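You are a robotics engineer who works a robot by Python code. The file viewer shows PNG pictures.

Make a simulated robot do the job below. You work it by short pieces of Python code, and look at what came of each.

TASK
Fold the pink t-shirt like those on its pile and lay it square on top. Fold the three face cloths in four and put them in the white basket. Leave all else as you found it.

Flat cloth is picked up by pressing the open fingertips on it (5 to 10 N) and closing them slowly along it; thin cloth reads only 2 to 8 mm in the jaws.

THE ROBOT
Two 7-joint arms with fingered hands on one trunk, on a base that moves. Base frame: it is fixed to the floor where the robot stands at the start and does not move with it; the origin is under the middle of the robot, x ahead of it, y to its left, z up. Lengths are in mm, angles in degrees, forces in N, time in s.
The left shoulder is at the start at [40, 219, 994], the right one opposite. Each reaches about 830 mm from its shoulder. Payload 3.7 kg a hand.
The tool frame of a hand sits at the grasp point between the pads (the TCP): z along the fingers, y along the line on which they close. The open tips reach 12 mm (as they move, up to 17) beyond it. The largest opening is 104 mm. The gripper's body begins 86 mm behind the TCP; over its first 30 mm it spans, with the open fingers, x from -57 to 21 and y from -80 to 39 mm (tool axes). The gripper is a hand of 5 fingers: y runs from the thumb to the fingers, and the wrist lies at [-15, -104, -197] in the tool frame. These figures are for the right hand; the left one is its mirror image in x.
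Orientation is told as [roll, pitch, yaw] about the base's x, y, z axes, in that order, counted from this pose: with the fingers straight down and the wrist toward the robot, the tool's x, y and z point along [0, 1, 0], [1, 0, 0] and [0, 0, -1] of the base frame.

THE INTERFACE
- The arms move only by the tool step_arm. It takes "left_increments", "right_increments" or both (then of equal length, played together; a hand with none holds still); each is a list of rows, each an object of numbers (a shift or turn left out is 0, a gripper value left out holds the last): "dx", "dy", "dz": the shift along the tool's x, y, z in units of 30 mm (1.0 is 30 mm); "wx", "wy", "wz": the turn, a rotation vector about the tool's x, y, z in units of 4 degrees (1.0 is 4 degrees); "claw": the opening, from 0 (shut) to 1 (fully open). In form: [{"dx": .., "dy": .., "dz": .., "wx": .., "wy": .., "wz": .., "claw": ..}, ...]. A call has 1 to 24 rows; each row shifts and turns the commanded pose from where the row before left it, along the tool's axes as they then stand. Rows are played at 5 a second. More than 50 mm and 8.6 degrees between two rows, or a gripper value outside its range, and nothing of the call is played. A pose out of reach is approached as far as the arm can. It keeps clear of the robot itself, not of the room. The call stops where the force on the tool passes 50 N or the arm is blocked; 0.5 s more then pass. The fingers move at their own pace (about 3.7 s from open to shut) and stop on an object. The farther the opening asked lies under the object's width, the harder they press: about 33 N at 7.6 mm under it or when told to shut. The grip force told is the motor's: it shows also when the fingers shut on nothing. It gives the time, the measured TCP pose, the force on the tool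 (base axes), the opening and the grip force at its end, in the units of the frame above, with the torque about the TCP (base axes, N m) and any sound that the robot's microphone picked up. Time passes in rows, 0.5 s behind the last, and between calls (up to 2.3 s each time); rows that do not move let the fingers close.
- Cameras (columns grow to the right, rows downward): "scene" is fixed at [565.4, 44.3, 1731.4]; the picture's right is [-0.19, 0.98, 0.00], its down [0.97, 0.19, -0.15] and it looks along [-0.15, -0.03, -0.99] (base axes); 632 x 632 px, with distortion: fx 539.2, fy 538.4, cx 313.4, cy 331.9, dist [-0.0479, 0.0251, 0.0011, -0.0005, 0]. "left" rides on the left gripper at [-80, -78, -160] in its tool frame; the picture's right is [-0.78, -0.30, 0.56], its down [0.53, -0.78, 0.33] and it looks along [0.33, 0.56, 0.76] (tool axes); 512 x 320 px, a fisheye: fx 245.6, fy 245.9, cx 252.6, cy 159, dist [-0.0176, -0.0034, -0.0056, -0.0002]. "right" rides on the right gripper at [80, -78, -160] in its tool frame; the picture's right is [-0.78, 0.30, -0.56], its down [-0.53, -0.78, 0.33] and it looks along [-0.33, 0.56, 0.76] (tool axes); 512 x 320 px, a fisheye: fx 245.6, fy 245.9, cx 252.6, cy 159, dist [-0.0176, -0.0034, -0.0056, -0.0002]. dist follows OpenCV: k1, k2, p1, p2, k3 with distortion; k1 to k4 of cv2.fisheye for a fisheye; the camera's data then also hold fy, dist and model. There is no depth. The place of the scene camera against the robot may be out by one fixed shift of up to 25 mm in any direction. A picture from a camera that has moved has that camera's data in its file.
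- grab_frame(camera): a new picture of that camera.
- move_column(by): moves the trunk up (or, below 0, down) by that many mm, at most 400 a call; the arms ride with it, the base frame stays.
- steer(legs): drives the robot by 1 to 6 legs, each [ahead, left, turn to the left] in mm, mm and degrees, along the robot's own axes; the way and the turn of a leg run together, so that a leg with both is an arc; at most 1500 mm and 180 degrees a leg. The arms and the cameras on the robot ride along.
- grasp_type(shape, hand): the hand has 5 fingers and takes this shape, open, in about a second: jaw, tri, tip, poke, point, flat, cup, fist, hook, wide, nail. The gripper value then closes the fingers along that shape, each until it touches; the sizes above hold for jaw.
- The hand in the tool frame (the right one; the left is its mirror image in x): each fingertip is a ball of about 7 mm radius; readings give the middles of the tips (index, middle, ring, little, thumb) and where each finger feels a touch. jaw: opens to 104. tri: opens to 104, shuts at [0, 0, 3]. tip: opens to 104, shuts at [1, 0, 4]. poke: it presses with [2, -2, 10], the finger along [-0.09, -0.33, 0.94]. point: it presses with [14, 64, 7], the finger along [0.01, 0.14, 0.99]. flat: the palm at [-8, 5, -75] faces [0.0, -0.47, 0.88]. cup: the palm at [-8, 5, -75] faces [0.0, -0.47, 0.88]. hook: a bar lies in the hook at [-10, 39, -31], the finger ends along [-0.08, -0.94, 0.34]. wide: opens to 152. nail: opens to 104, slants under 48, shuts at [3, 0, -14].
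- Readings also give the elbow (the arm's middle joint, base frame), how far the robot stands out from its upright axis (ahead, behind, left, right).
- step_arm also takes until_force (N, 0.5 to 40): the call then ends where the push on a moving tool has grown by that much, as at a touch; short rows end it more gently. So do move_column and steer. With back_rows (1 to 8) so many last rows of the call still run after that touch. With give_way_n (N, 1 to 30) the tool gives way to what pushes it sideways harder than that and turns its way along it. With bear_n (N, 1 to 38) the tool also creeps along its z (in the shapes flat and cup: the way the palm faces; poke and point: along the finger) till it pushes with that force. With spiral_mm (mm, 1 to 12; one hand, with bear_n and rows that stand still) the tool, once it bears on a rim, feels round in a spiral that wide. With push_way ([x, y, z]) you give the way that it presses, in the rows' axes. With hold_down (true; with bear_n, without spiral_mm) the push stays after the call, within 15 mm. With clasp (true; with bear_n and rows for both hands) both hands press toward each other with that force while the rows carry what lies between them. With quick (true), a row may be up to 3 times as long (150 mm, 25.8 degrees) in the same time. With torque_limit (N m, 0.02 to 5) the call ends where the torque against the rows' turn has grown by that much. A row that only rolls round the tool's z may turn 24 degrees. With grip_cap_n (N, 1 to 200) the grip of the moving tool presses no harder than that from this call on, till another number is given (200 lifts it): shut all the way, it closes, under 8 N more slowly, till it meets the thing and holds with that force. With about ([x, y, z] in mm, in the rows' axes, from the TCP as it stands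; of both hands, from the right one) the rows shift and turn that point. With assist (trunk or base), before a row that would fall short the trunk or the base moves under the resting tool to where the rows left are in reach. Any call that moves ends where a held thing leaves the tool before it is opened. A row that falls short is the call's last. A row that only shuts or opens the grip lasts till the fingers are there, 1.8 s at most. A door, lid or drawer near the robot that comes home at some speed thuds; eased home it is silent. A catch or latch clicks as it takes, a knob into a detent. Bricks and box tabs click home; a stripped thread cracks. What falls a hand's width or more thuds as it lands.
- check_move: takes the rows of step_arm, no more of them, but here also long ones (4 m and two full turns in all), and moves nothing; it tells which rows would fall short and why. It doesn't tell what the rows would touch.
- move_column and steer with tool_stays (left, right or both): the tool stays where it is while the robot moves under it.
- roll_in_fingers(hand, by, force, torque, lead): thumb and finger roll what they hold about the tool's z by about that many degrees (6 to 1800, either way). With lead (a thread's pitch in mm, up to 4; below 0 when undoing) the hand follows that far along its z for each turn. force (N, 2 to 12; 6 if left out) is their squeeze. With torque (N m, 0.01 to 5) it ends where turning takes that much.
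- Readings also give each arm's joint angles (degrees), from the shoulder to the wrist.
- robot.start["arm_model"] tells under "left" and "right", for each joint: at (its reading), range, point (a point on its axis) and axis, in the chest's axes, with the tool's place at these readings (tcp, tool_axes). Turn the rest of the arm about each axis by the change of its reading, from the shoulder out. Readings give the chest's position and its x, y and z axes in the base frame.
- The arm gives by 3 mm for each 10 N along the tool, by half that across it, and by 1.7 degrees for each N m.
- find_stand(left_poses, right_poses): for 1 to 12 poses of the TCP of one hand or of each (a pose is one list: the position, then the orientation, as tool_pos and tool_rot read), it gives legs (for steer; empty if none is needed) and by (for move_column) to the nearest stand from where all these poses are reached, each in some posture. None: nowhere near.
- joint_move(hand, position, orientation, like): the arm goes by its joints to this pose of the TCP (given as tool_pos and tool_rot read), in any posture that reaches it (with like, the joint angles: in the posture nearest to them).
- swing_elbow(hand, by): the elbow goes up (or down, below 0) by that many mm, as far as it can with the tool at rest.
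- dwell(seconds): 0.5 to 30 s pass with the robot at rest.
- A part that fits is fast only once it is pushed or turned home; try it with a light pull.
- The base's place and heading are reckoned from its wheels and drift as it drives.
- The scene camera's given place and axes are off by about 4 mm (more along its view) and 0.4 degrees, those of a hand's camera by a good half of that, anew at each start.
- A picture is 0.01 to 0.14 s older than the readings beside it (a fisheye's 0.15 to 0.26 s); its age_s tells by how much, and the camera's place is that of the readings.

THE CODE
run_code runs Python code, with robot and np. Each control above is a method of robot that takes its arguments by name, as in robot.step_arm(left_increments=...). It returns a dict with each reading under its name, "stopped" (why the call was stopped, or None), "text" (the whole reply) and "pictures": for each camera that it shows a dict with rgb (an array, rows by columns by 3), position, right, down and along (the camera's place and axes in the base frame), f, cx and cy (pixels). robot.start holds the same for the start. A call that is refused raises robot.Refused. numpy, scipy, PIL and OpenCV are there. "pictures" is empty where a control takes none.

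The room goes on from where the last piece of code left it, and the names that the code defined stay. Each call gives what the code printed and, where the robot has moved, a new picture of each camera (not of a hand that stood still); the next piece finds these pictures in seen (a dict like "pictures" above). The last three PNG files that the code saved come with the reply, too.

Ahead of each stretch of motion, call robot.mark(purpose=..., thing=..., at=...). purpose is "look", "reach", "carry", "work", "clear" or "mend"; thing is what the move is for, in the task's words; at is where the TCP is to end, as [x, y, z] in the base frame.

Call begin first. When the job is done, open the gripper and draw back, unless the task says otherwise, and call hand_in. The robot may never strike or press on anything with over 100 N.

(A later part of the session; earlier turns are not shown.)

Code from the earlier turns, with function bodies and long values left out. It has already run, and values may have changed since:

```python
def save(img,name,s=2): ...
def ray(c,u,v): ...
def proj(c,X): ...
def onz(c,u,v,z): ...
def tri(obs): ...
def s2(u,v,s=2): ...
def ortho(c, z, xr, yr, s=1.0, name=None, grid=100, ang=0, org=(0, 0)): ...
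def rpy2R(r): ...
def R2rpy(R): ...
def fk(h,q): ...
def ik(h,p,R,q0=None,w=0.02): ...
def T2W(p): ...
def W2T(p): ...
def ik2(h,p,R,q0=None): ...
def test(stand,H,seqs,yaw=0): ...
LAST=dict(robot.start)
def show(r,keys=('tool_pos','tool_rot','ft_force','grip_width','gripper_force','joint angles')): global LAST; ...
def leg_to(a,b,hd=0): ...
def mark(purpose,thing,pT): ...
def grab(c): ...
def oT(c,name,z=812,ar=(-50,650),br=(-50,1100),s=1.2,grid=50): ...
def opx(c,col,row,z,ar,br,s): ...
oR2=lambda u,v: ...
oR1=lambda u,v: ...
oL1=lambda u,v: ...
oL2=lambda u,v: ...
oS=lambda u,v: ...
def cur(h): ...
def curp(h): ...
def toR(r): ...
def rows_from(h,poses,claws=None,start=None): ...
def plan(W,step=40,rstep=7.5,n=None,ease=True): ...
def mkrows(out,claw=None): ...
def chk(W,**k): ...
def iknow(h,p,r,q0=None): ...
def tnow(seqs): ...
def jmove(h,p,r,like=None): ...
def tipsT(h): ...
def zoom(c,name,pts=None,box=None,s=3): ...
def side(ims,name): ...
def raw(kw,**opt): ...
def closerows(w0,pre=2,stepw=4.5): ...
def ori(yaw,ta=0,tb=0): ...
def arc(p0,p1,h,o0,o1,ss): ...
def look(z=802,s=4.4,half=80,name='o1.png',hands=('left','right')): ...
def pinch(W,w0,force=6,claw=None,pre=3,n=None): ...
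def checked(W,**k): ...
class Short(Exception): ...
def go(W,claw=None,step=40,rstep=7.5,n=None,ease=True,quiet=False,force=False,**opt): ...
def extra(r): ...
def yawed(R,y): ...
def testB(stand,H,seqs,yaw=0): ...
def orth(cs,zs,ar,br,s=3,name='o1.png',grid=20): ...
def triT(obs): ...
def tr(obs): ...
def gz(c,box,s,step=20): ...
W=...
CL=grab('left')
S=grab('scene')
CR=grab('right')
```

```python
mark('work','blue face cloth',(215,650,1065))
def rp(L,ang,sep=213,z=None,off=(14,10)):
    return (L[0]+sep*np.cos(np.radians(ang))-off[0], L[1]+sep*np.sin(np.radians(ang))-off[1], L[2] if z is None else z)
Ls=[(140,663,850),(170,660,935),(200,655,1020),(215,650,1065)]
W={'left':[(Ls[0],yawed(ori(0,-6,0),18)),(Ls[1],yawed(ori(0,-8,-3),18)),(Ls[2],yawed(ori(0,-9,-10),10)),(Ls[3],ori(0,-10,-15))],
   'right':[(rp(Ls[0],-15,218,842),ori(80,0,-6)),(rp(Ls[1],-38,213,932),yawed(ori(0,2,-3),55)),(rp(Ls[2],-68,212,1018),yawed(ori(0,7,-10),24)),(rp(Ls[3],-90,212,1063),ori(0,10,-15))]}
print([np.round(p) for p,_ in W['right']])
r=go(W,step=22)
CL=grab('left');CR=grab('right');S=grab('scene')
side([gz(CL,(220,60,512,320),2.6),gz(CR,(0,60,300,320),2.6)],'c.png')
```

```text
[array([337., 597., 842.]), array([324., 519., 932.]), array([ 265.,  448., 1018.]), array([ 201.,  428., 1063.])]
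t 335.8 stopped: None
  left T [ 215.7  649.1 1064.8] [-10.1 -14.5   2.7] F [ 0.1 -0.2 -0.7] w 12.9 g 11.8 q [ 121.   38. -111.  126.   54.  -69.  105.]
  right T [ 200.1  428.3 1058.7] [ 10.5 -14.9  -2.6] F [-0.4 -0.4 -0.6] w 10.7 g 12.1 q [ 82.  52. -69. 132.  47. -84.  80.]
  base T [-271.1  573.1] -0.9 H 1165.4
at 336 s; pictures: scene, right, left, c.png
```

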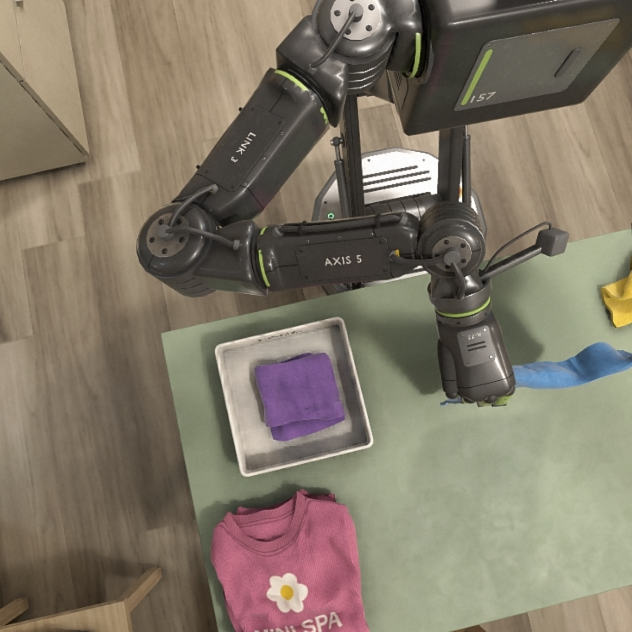

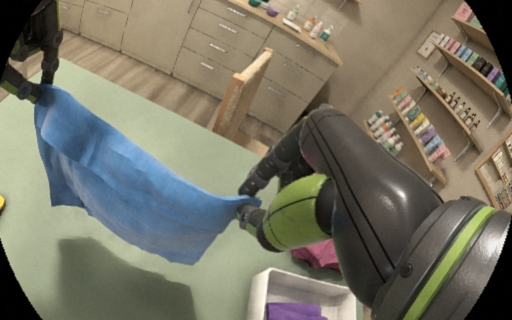

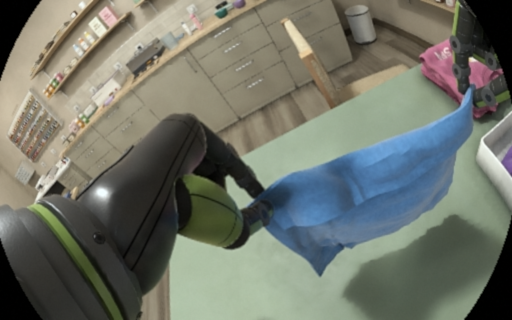

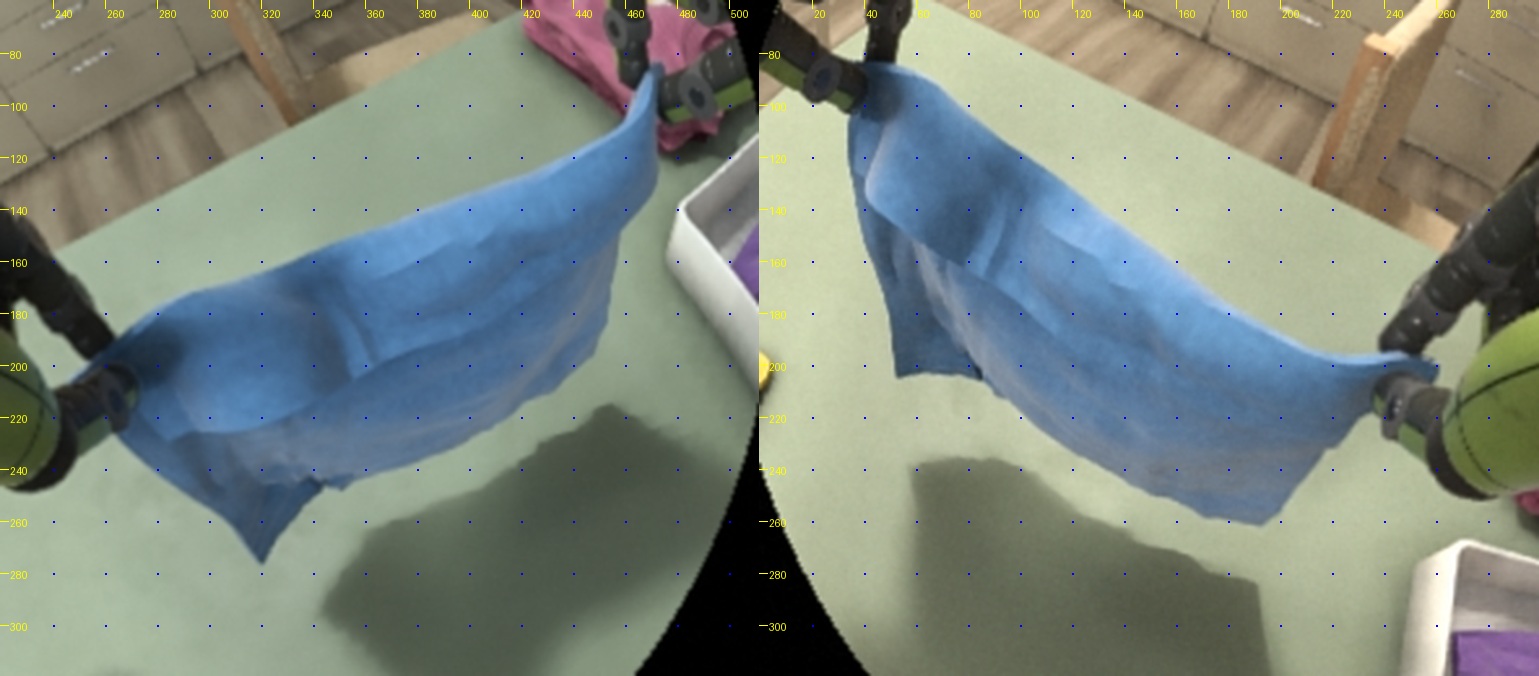

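```python
mark('work','blue face cloth',(370,650,897))
W={'left':[((225,650,1012),ori(0,-10,-10)),((300,650,950),ori(0,-10,-4)),((370,650,897),ori(0,-10,0))],
   'right':[((212,428,1015),ori(0,10,-10)),((287,428,955),ori(0,10,-4)),((358,428,902),ori(0,10,0))]}
r=go(W,step=18)
CL=grab('left');CR=grab('right');S=grab('scene')
side([gz(CL,(220,20,512,320),2.5),gz(CR,(0,20,300,320),2.5)],'c.png')
orth([CL,CR,S],[803],(180,450),(360,720),s=1.5)
```

```text
t 340.0 stopped: None
  left T [370.5 649.4 898. ] [-10.    0.   -0.1] F [ 0.1  0.1 -0.2] w 11.4 g 12.0 q [  98.   23. -117.   76.   69.  -41.   74.]
  right T [357.7 426.8 900.7] [10.2  0.1 -0.5] F [ 0.  -0.4 -0.5] w 10.7 g 11.9 q [ 73.  34. -76.  81.  54. -60.  54.]
  base T [-271.1  573.2] -0.9 H 1165.5
at 340 s; pictures: scene, right, left, c.png, o1.png
```

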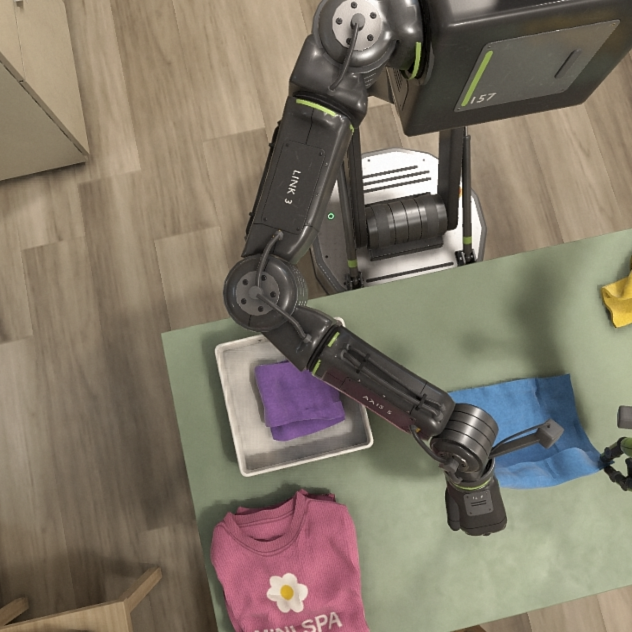

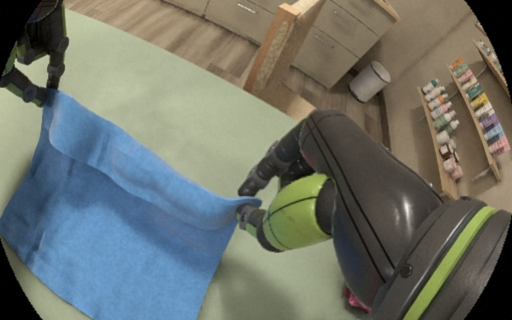

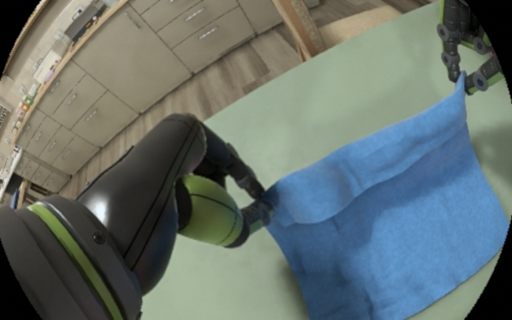

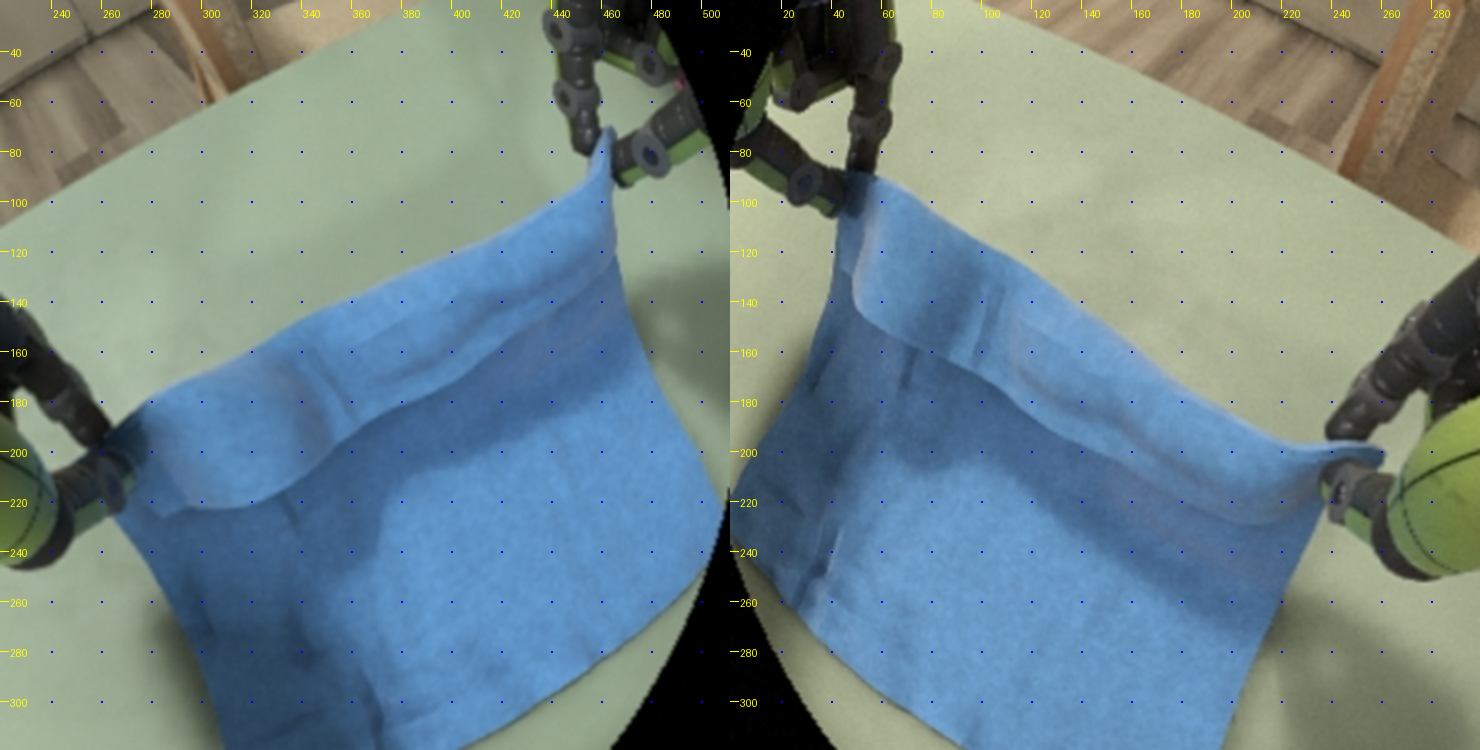

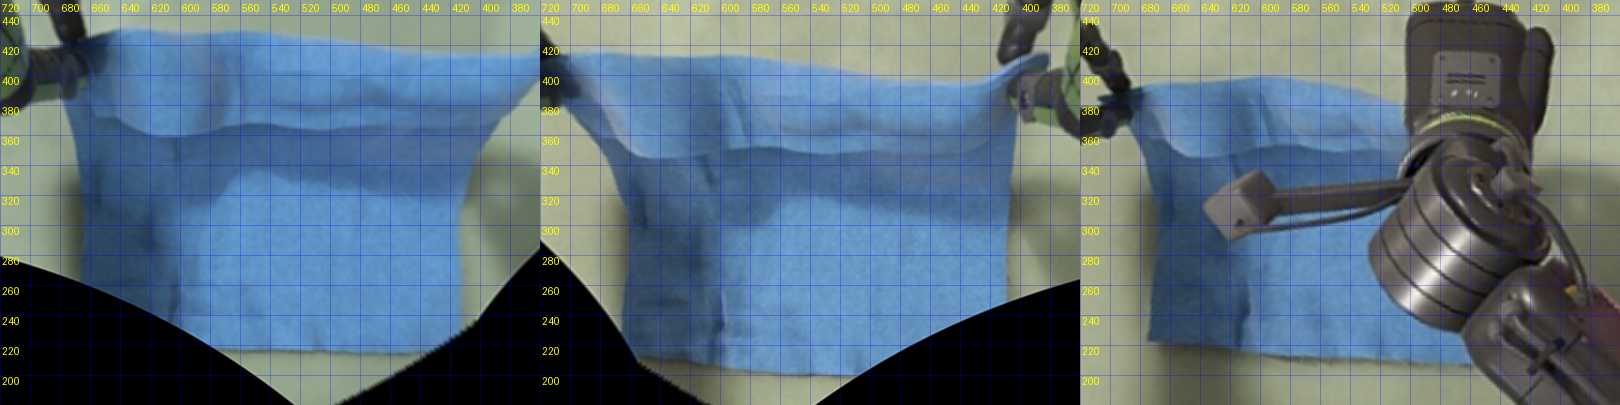

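```python
W={'left':[((367,654,878),ori(-2,-10,0)),((326,659,863),ori(-4,-10,0)),((294,662,842),ori(-4,-10,0))],
   'right':[((337,426,888),ori(-2,10,0)),((286,426,872),ori(-4,10,0)),((246,427,844),ori(-4,10,0))]}
r=go(W,step=14)
CL=grab('left');CR=grab('right');S=grab('scene')
side([gz(CL,(200,20,512,320),2.4),gz(CR,(0,20,320,320),2.4)],'c.png')
orth([CL,CR,S],[804],(160,400),(370,730),s=1.5)
```

```text
t 342.7 stopped: None
  left T [294.3 662.3 841.2] [-9.8 -0.7 -3.6] F [ 0.4 -0.2 -0.4] w 11.4 g 12.4 q [  94.   31. -120.   95.   47.  -42.   92.]
  right T [245.8 426.  844.7] [ 9.7  0.6 -3.6] F [ 0.3 -0.1 -0.3] w 10.7 g 11.9 q [ 64.  45. -81. 108.  38. -65.  76.]
  base T [-271.1  573.1] -0.9 H 1164.7
at 343 s; pictures: scene, right, left, c.png, o1.png
```

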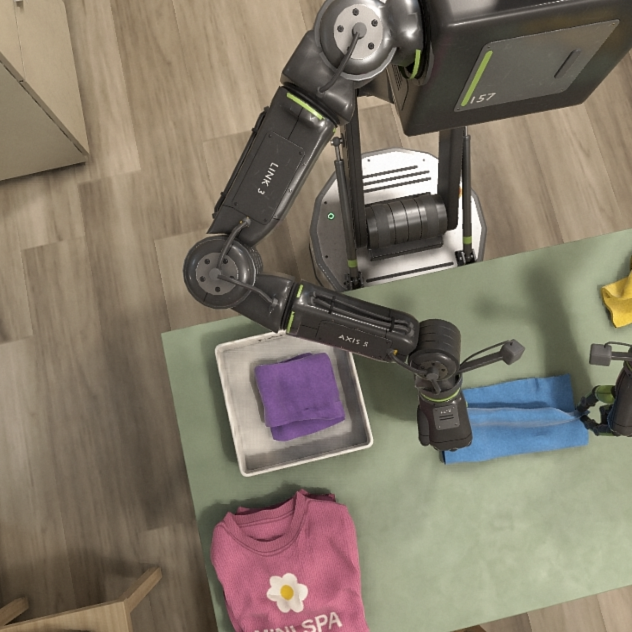

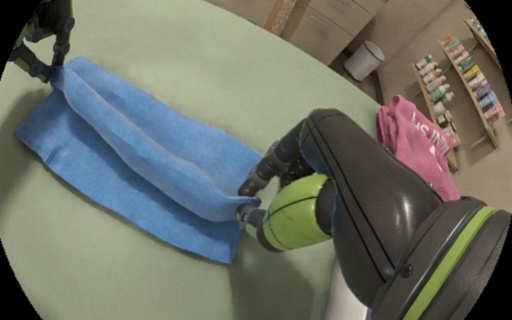

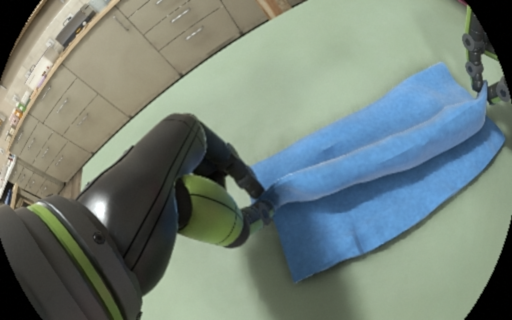

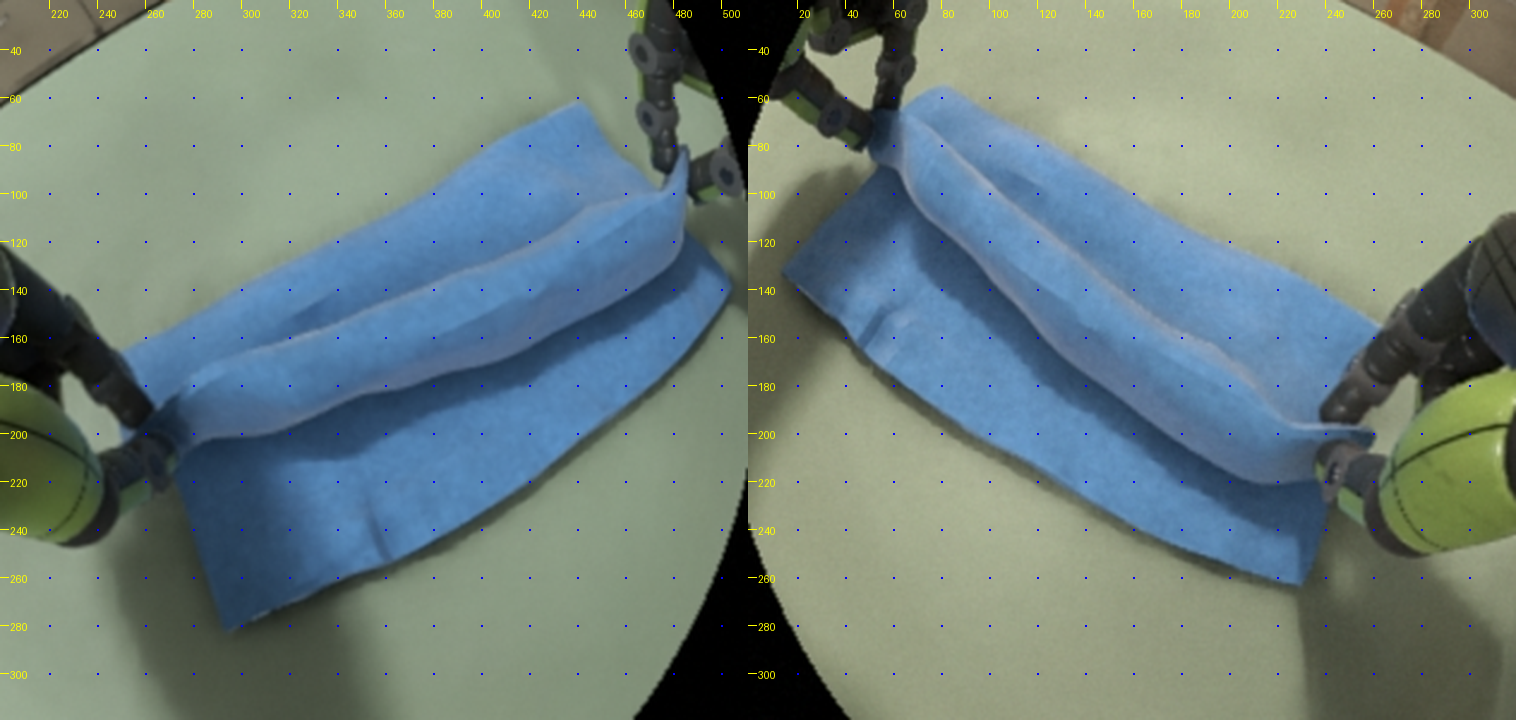

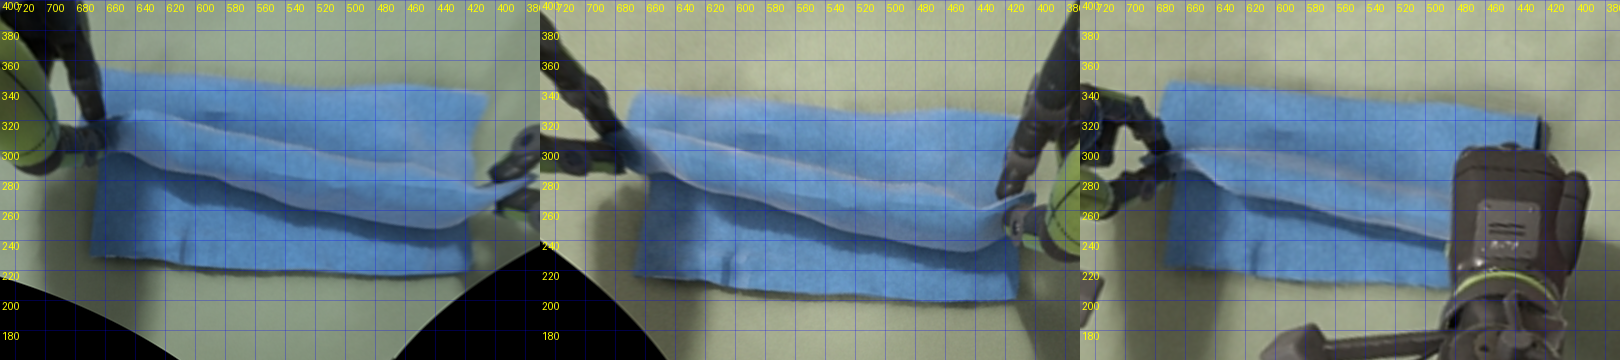

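```python
W={'left':[((284,663,840),ori(-4,-10,36))],
   'right':[((242,427,838),ori(-4,10,32))]}
r=go(W,step=14,rstep=5)
CL=grab('left');CR=grab('right');S=grab('scene')
side([gz(CL,(200,20,512,320),2.4),gz(CR,(0,20,320,320),2.4)],'c.png')
orth([CL,CR,S],[808],(160,400),(370,730),s=1.5)
```

```text
t 345.0 stopped: None
  left T [283.3 662.2 839.5] [-15.4  34.2 -12.4] F [ 0.2  0.  -0.2] w 11.1 g 11.7 q [  88.   20. -111.   57.  111.  -63.   30.]
  right T [242.1 427.4 838. ] [ 9.3 32.2  1.7] F [ 1.4  0.5 -0.5] w 10.7 g 12.3 q [ 71.  33. -78.  78.  76. -79.  46.]
  base T [-271.1  573.1] -0.9 H 1164.7
at 345 s; pictures: scene, right, left, c.png, o1.png
```

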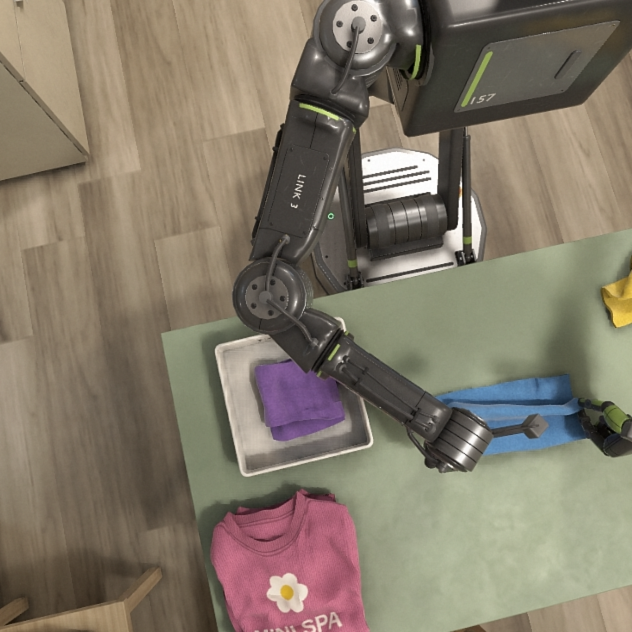

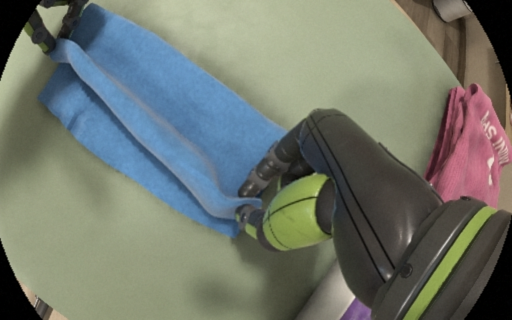

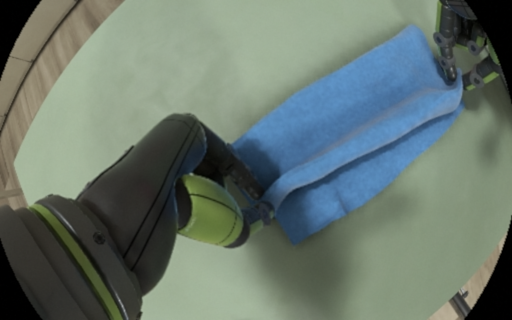

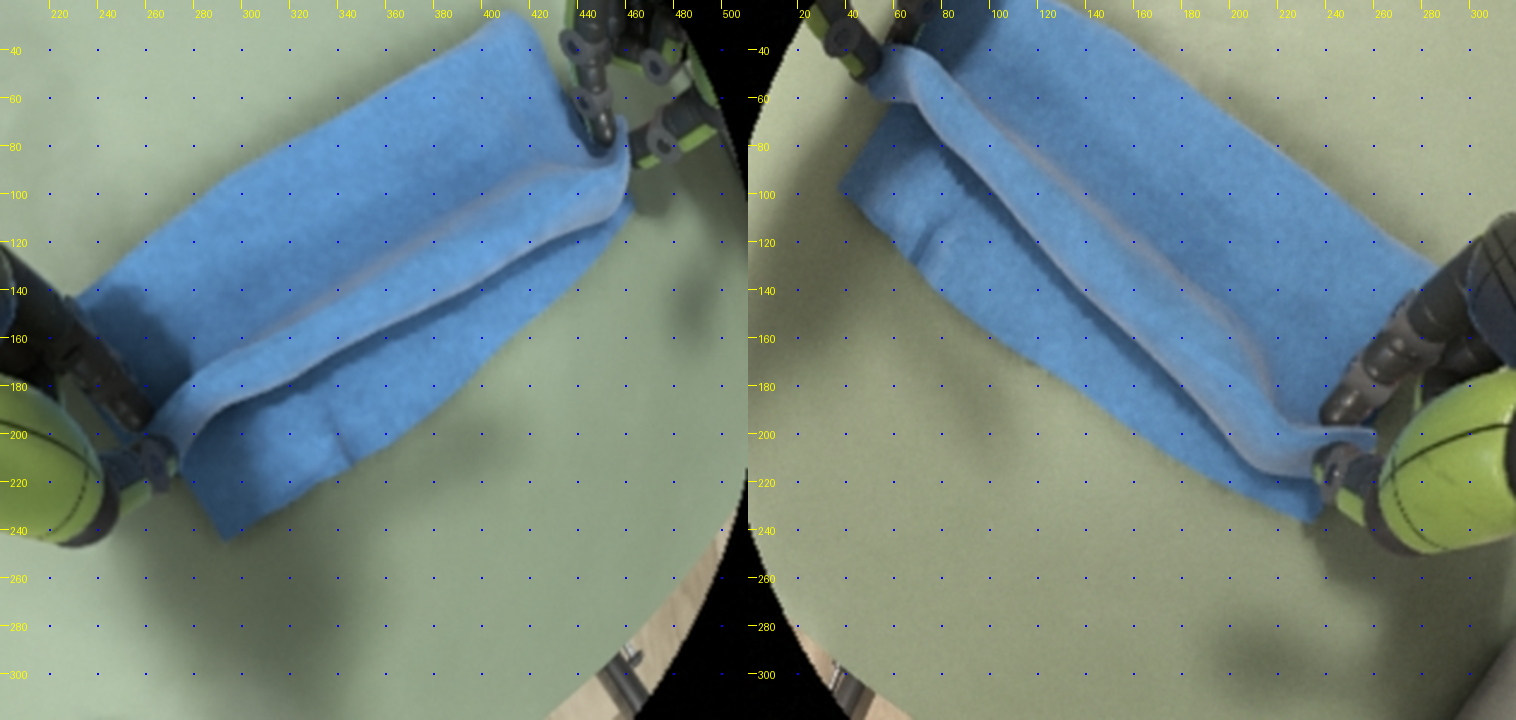

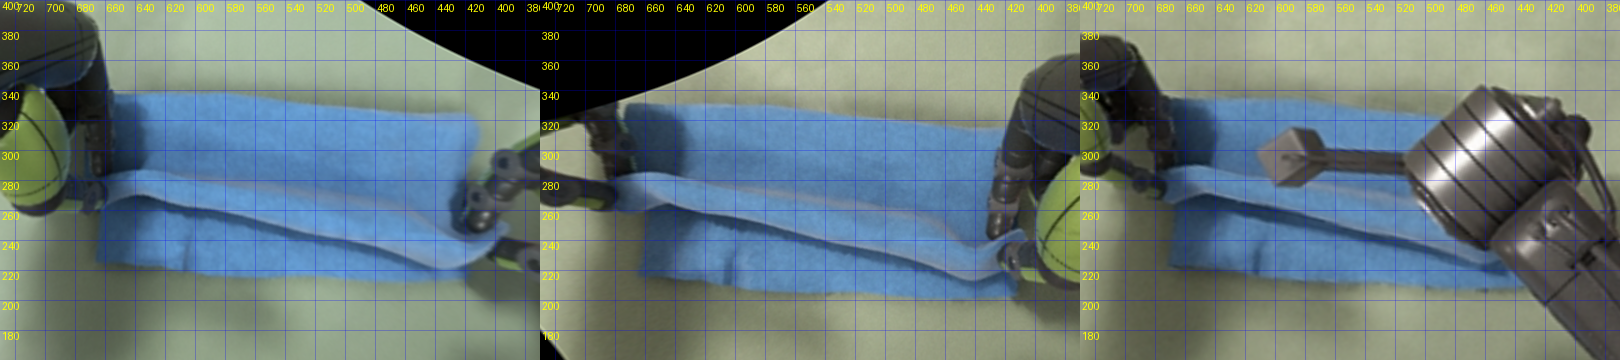

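```python
r=go({'left':[((278,663,846),ori(-4,-10,36))],'right':[((238,427,844),ori(-4,10,32))]},claw=44,n=3,quiet=True)
r=go({'left':[((278,672,875),ori(-4,-10,26)),((270,700,900),ori(-4,-8,10))],'right':[((238,420,875),ori(0,10,22)),((235,400,900),ori(5,8,8))]},step=25)
CL=grab('left');CR=grab('right');S=grab('scene')
side([gz(CL,(200,20,512,320),2.4),gz(CR,(0,20,320,320),2.4)],'c.png')
orth([CL,CR,S],[808],(160,400),(370,730),s=1.5)
```

```text
t 347.6 stopped: None
  left T [269.3 700.4 900.3] [-9.   9.4 -5.4] F [ 0.8 -0.  -0.3] w 44.9 g 0.0 q [ 106.   36. -124.   98.   77.  -43.   69.]
  right T [234.1 400.5 899.6] [8.8 7.4 6. ] F [ 0.5  0.1 -0.4] w 43.2 g 0.0 q [ 71.  50. -77. 107.  60. -67.  55.]
  base T [-271.1  573.2] -0.9 H 1165.4
at 348 s; pictures: scene, right, left, c.png, o1.png
```

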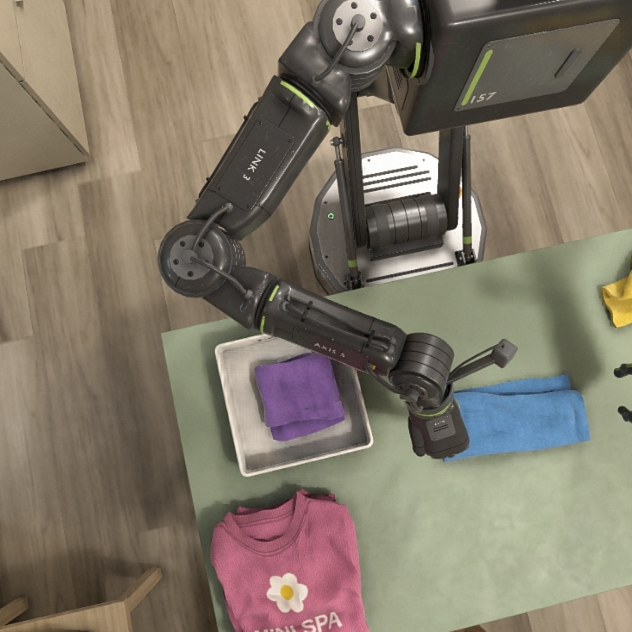

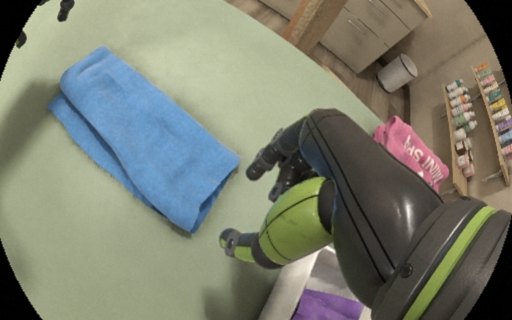

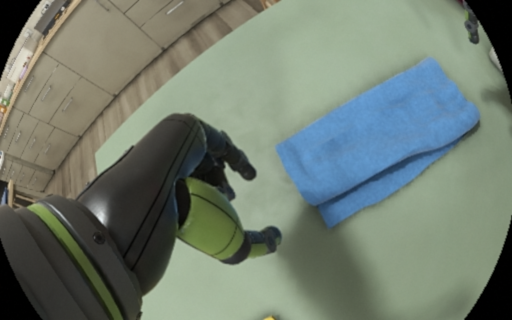

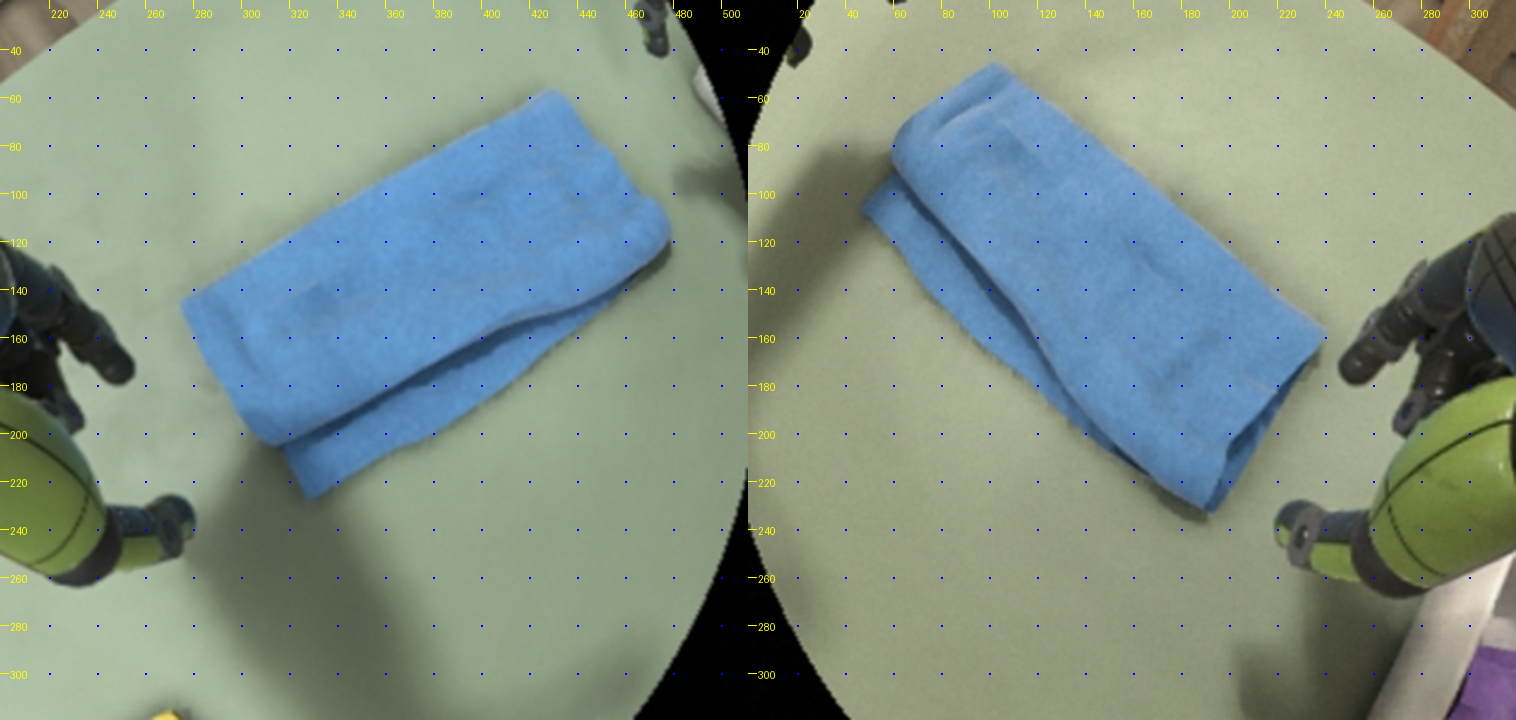

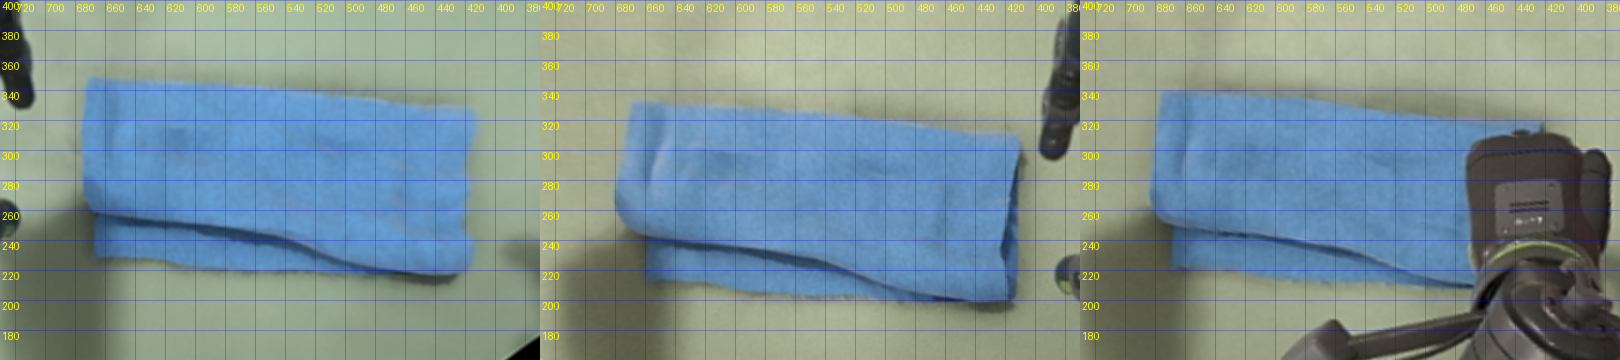

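```python
mark('reach','blue face cloth',(268,552,815))
r=go({'right':[((250,490,895),yawed(ori(0,4,2),52)),((268,551,848),yawed(ori(0,0,0),86))],
      'left':[((255,760,910),ori(-6,-6,4)),((235,800,915),ori(-10,-6,0))]},step=30,claw={'right':58,'left':44})
look(z=810,s=3.0,half=150,hands=('right',))
CL=grab('left'); gz(CL,(260,40,512,260),4).save('c.png')
```

```text
t 351.1 stopped: None
  left T [234.6 799.6 915. ] [-5.9 -1.1 -9.7] F [ 0.2 -0.1 -0.1] w 44.9 g 0.1 q [ 106.   60. -121.  114.   59.  -42.   62.]
  right T [268.9 550.2 848.6] [ 0.   0.1 85.8] F [ 0.1 -0.  -0.1] w 56.7 g 0.1 q [ 69.  21. -76.  68.  97. -62. -49.]
  base T [-271.1  573.2] -0.9 H 1166.4
at 351 s; pictures: scene, right, left, o1.png, c.png
```

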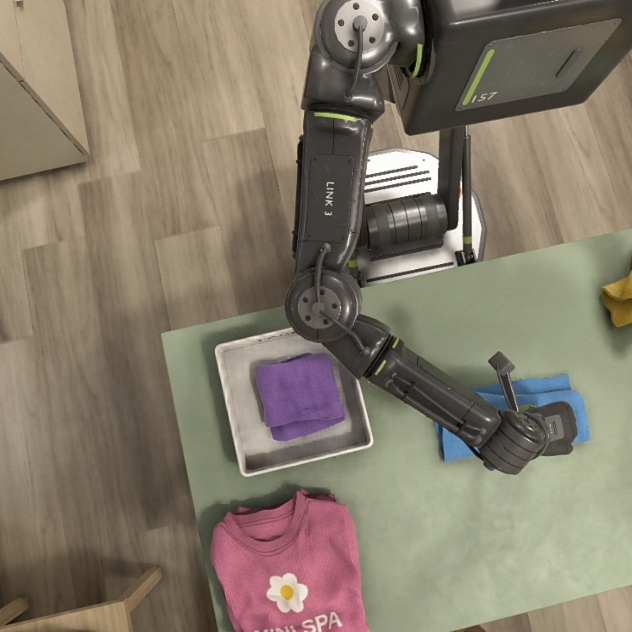

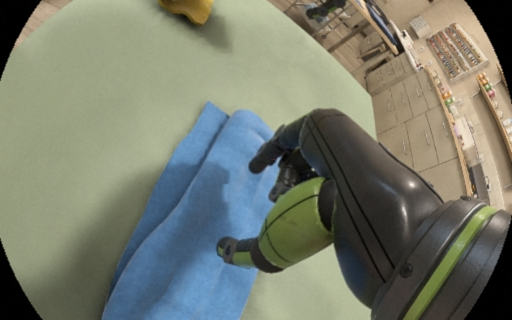

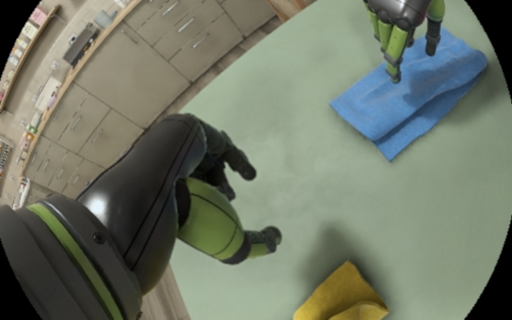

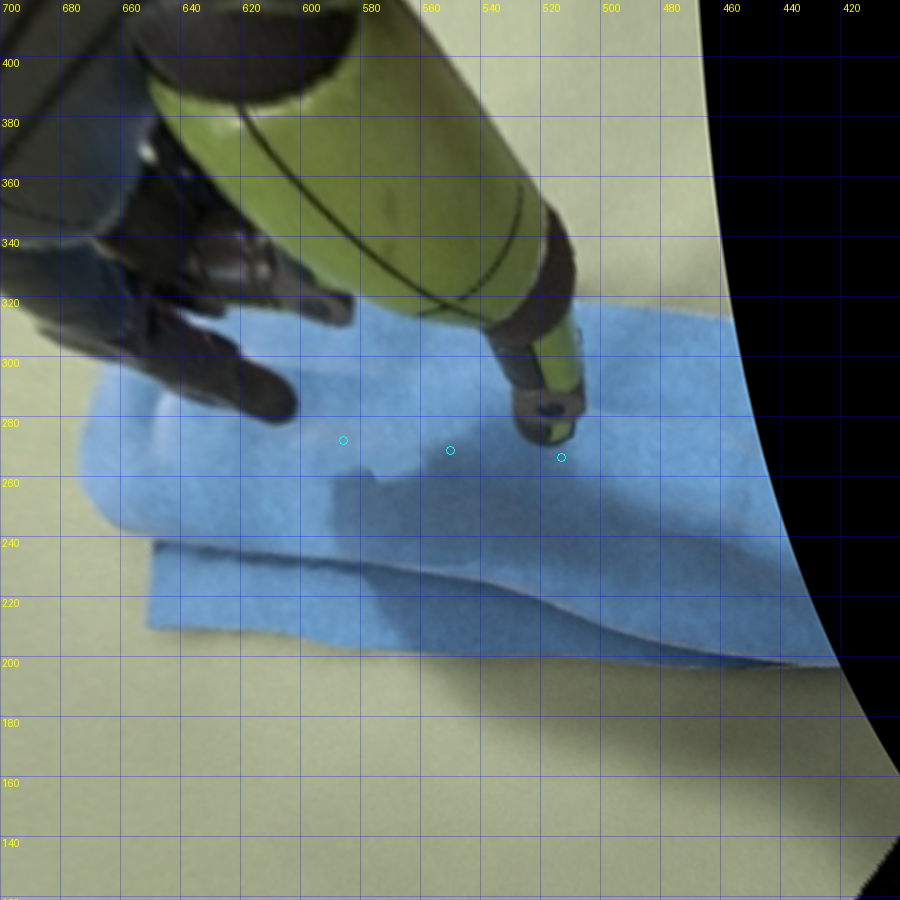

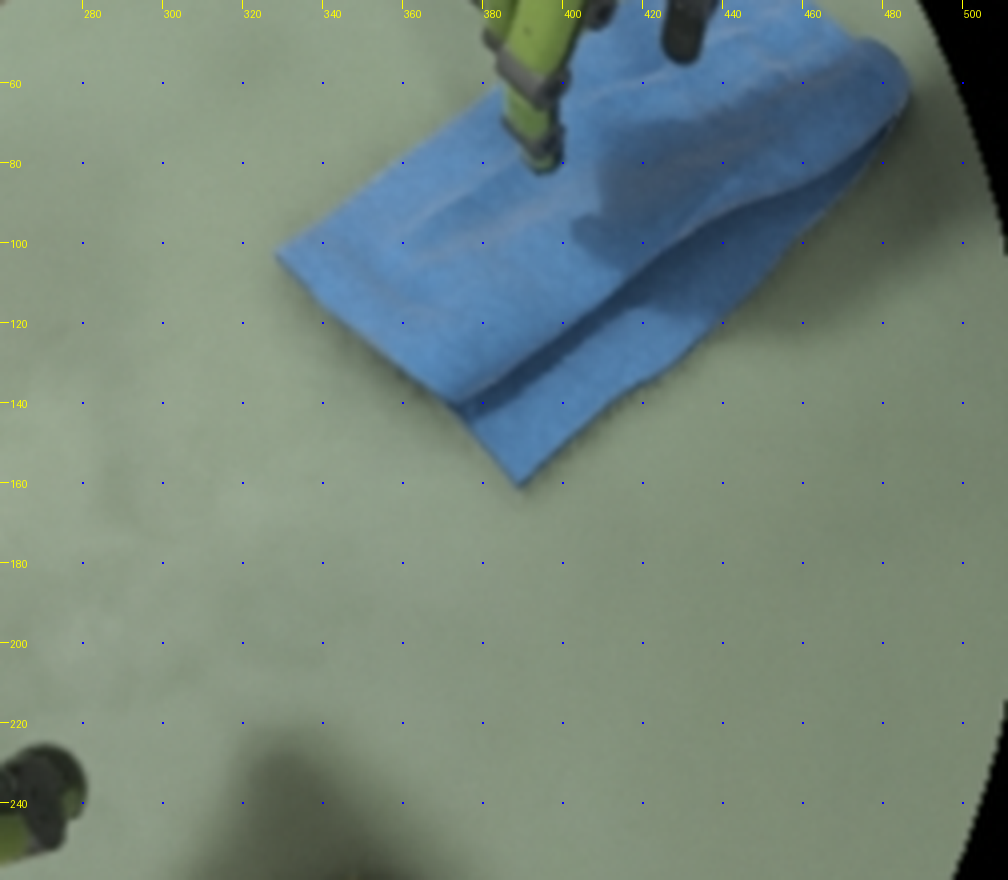

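```python
r=go({'right':[((277,545,820),yawed(ori(0,0,0),86))]},step=12,quiet=True)
r=raw({'right_increments':closerows(57,pre=3,stepw=5)},bear_n=8)
CL=grab('left');CR=grab('right')
side([gz(CL,(300,0,512,220),3.2),gz(CR,(100,60,340,320),2.8)],'o1.png')
if LAST['right_grip_width']>13:
    mark('work','blue face cloth',(272,530,955))
    r=go({'right':[((277,545,870),yawed(ori(0,0,0),86)),((272,532,955),yawed(ori(0,0,0),87))]},step=14)
    CL=grab('left');CR=grab('right');S=grab('scene')
    side([gz(CL,(300,0,512,220),3.2),gz(CR,(120,100,340,320),3.2)],'c.png')
```

```text
t 357.3 stopped: None
  left T [234.3 799.4 915.1] [-5.9 -1.1 -9.8] F [ 0.2  0.2 -0.1] w 44.9 g 0.0 q [ 106.   60. -121.  114.   59.  -42.   62.]
  right T [278.  545.4 810. ] [-0.1 -0.1 85.7] F [ 0.5 -1.2  7.8] w 19.9 g 11.8 q [ 66.  18. -75.  61.  97. -60. -56.]
  base T [-271.1  573.1] -0.9 H 1165.9
t 360.2 stopped: None
  left T [234.6 799.6 914.9] [-5.9 -1.1 -9.7] F [ 0.2  0.1 -0.4] w 44.9 g 0.1 q [ 106.   60. -121.  114.   59.  -42.   62.]
  right T [271.8 531.5 951.1] [ 0.   0.2 87.1] F [ 0.1  0.1 -0.2] w 19.5 g 12.3 q [ 78.  24. -71.  72. 100. -72. -45.]
  base T [-271.1  573.1] -0.9 H 1166.4
at 361 s; pictures: scene, right, o1.png, c.png
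```

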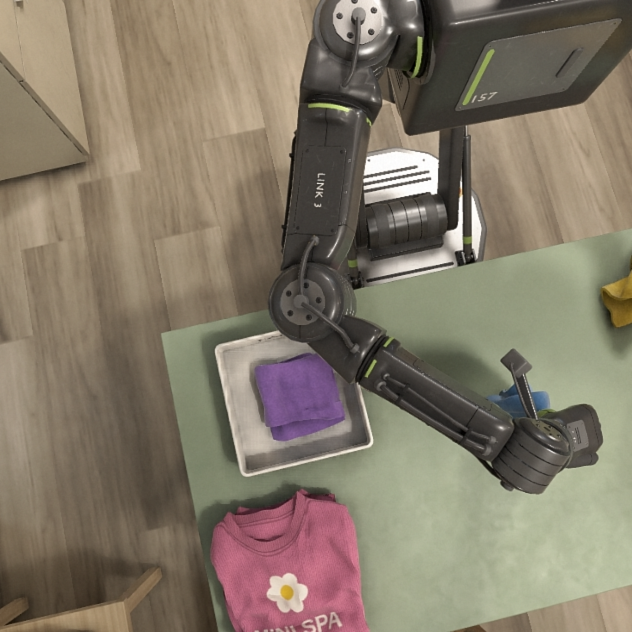

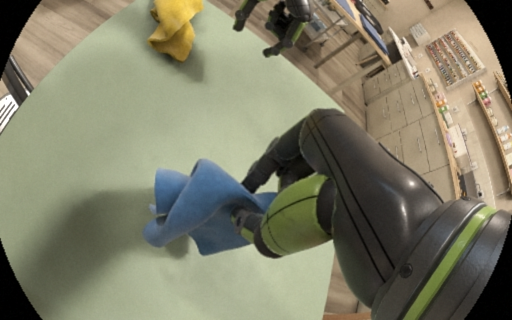

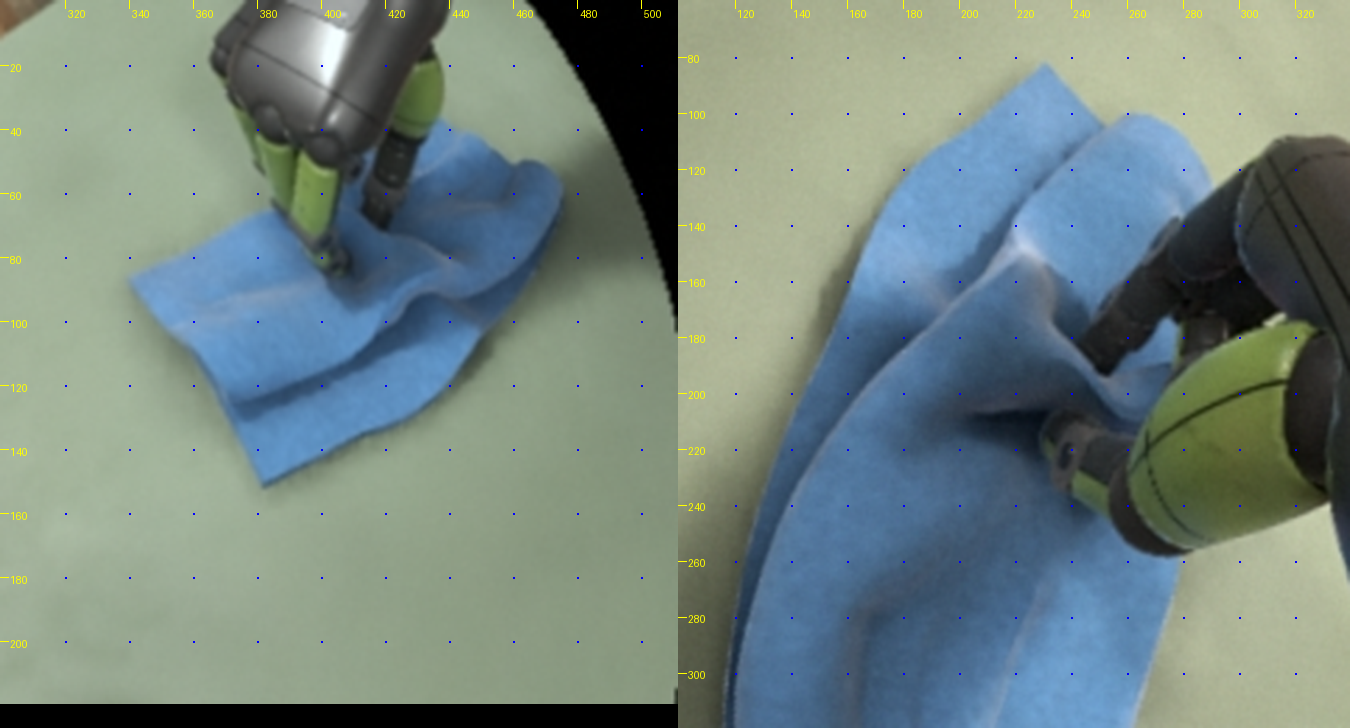

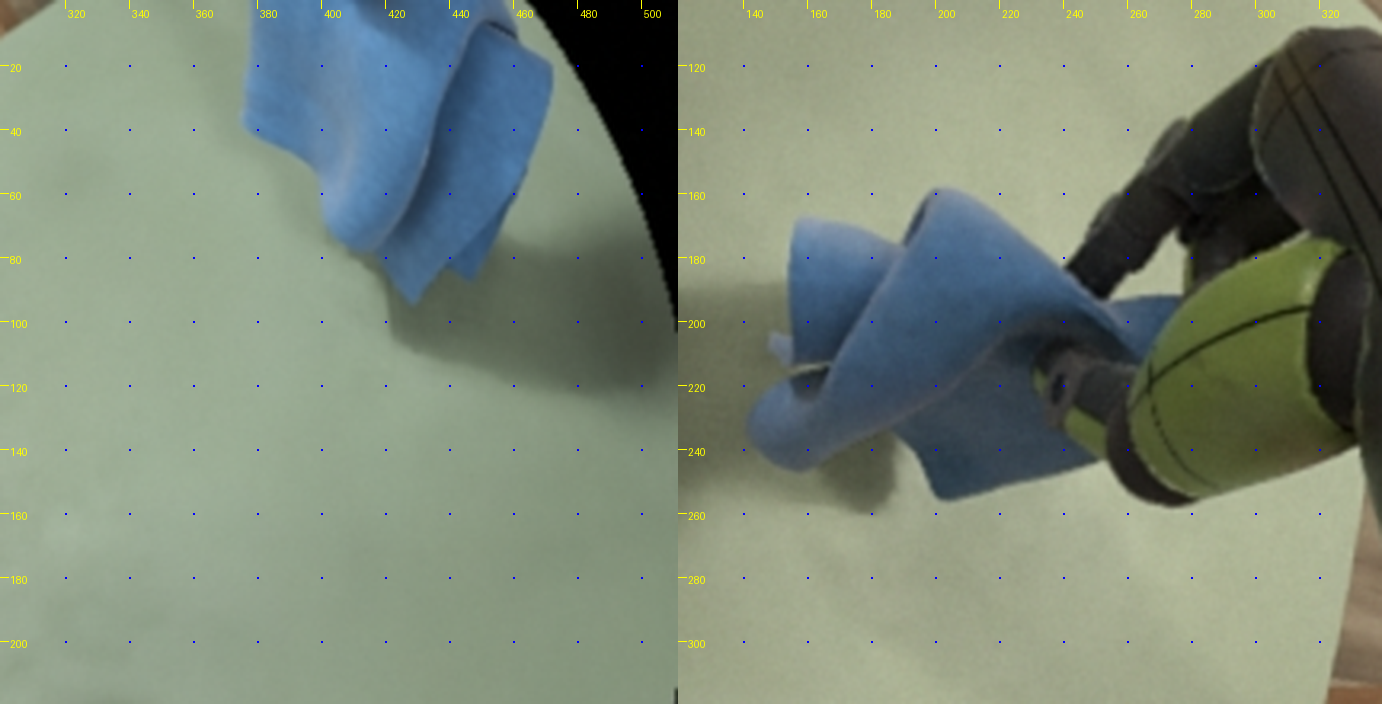

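```python
mark('mend','blue face cloth',(272,450,843))
W={'right':[((272,526,925),yawed(ori(0,0,-22),88)),((272,498,897),yawed(ori(0,0,-30),88)),((272,473,874),yawed(ori(0,0,-30),88)),((272,450,843),yawed(ori(0,0,-26),88))],
   'left':[((234,790,912),yawed(ori(0,-4,-3),-25)),((234,760,905),yawed(ori(0,-2,-12),-48)),((234,720,892),yawed(ori(0,0,-25),-70)),((234,680,880),yawed(ori(0,0,-38),-88))]}
r=go(W,step=14,rstep=6.5)
CL=grab('left');CR=grab('right');S=grab('scene')
side([gz(CL,(220,40,460,280),3.2),oT(S,None,z=820,ar=(170,370),br=(420,660),s=3.4)],'c.png')
```

```text
t 364.6 stopped: None
  left T [233.3 679.8 880.2] [ -0.2 -38.  -87.8] F [ 0.3 -0.  -0.1] w 44.9 g 0.1 q [ 54.  44. -66.  73. 144. -60. -93.]
  right T [272.  449.5 842.8] [  0.3 -26.2  88. ] F [ 0.6 -0.6 -0.8] w 14.0 g 11.8 q [ 54.  31. -54.  57. 120. -71. -86.]
  base T [-271.1  573.1] -0.9 H 1166.8
at 365 s; pictures: scene, right, left, c.png
```

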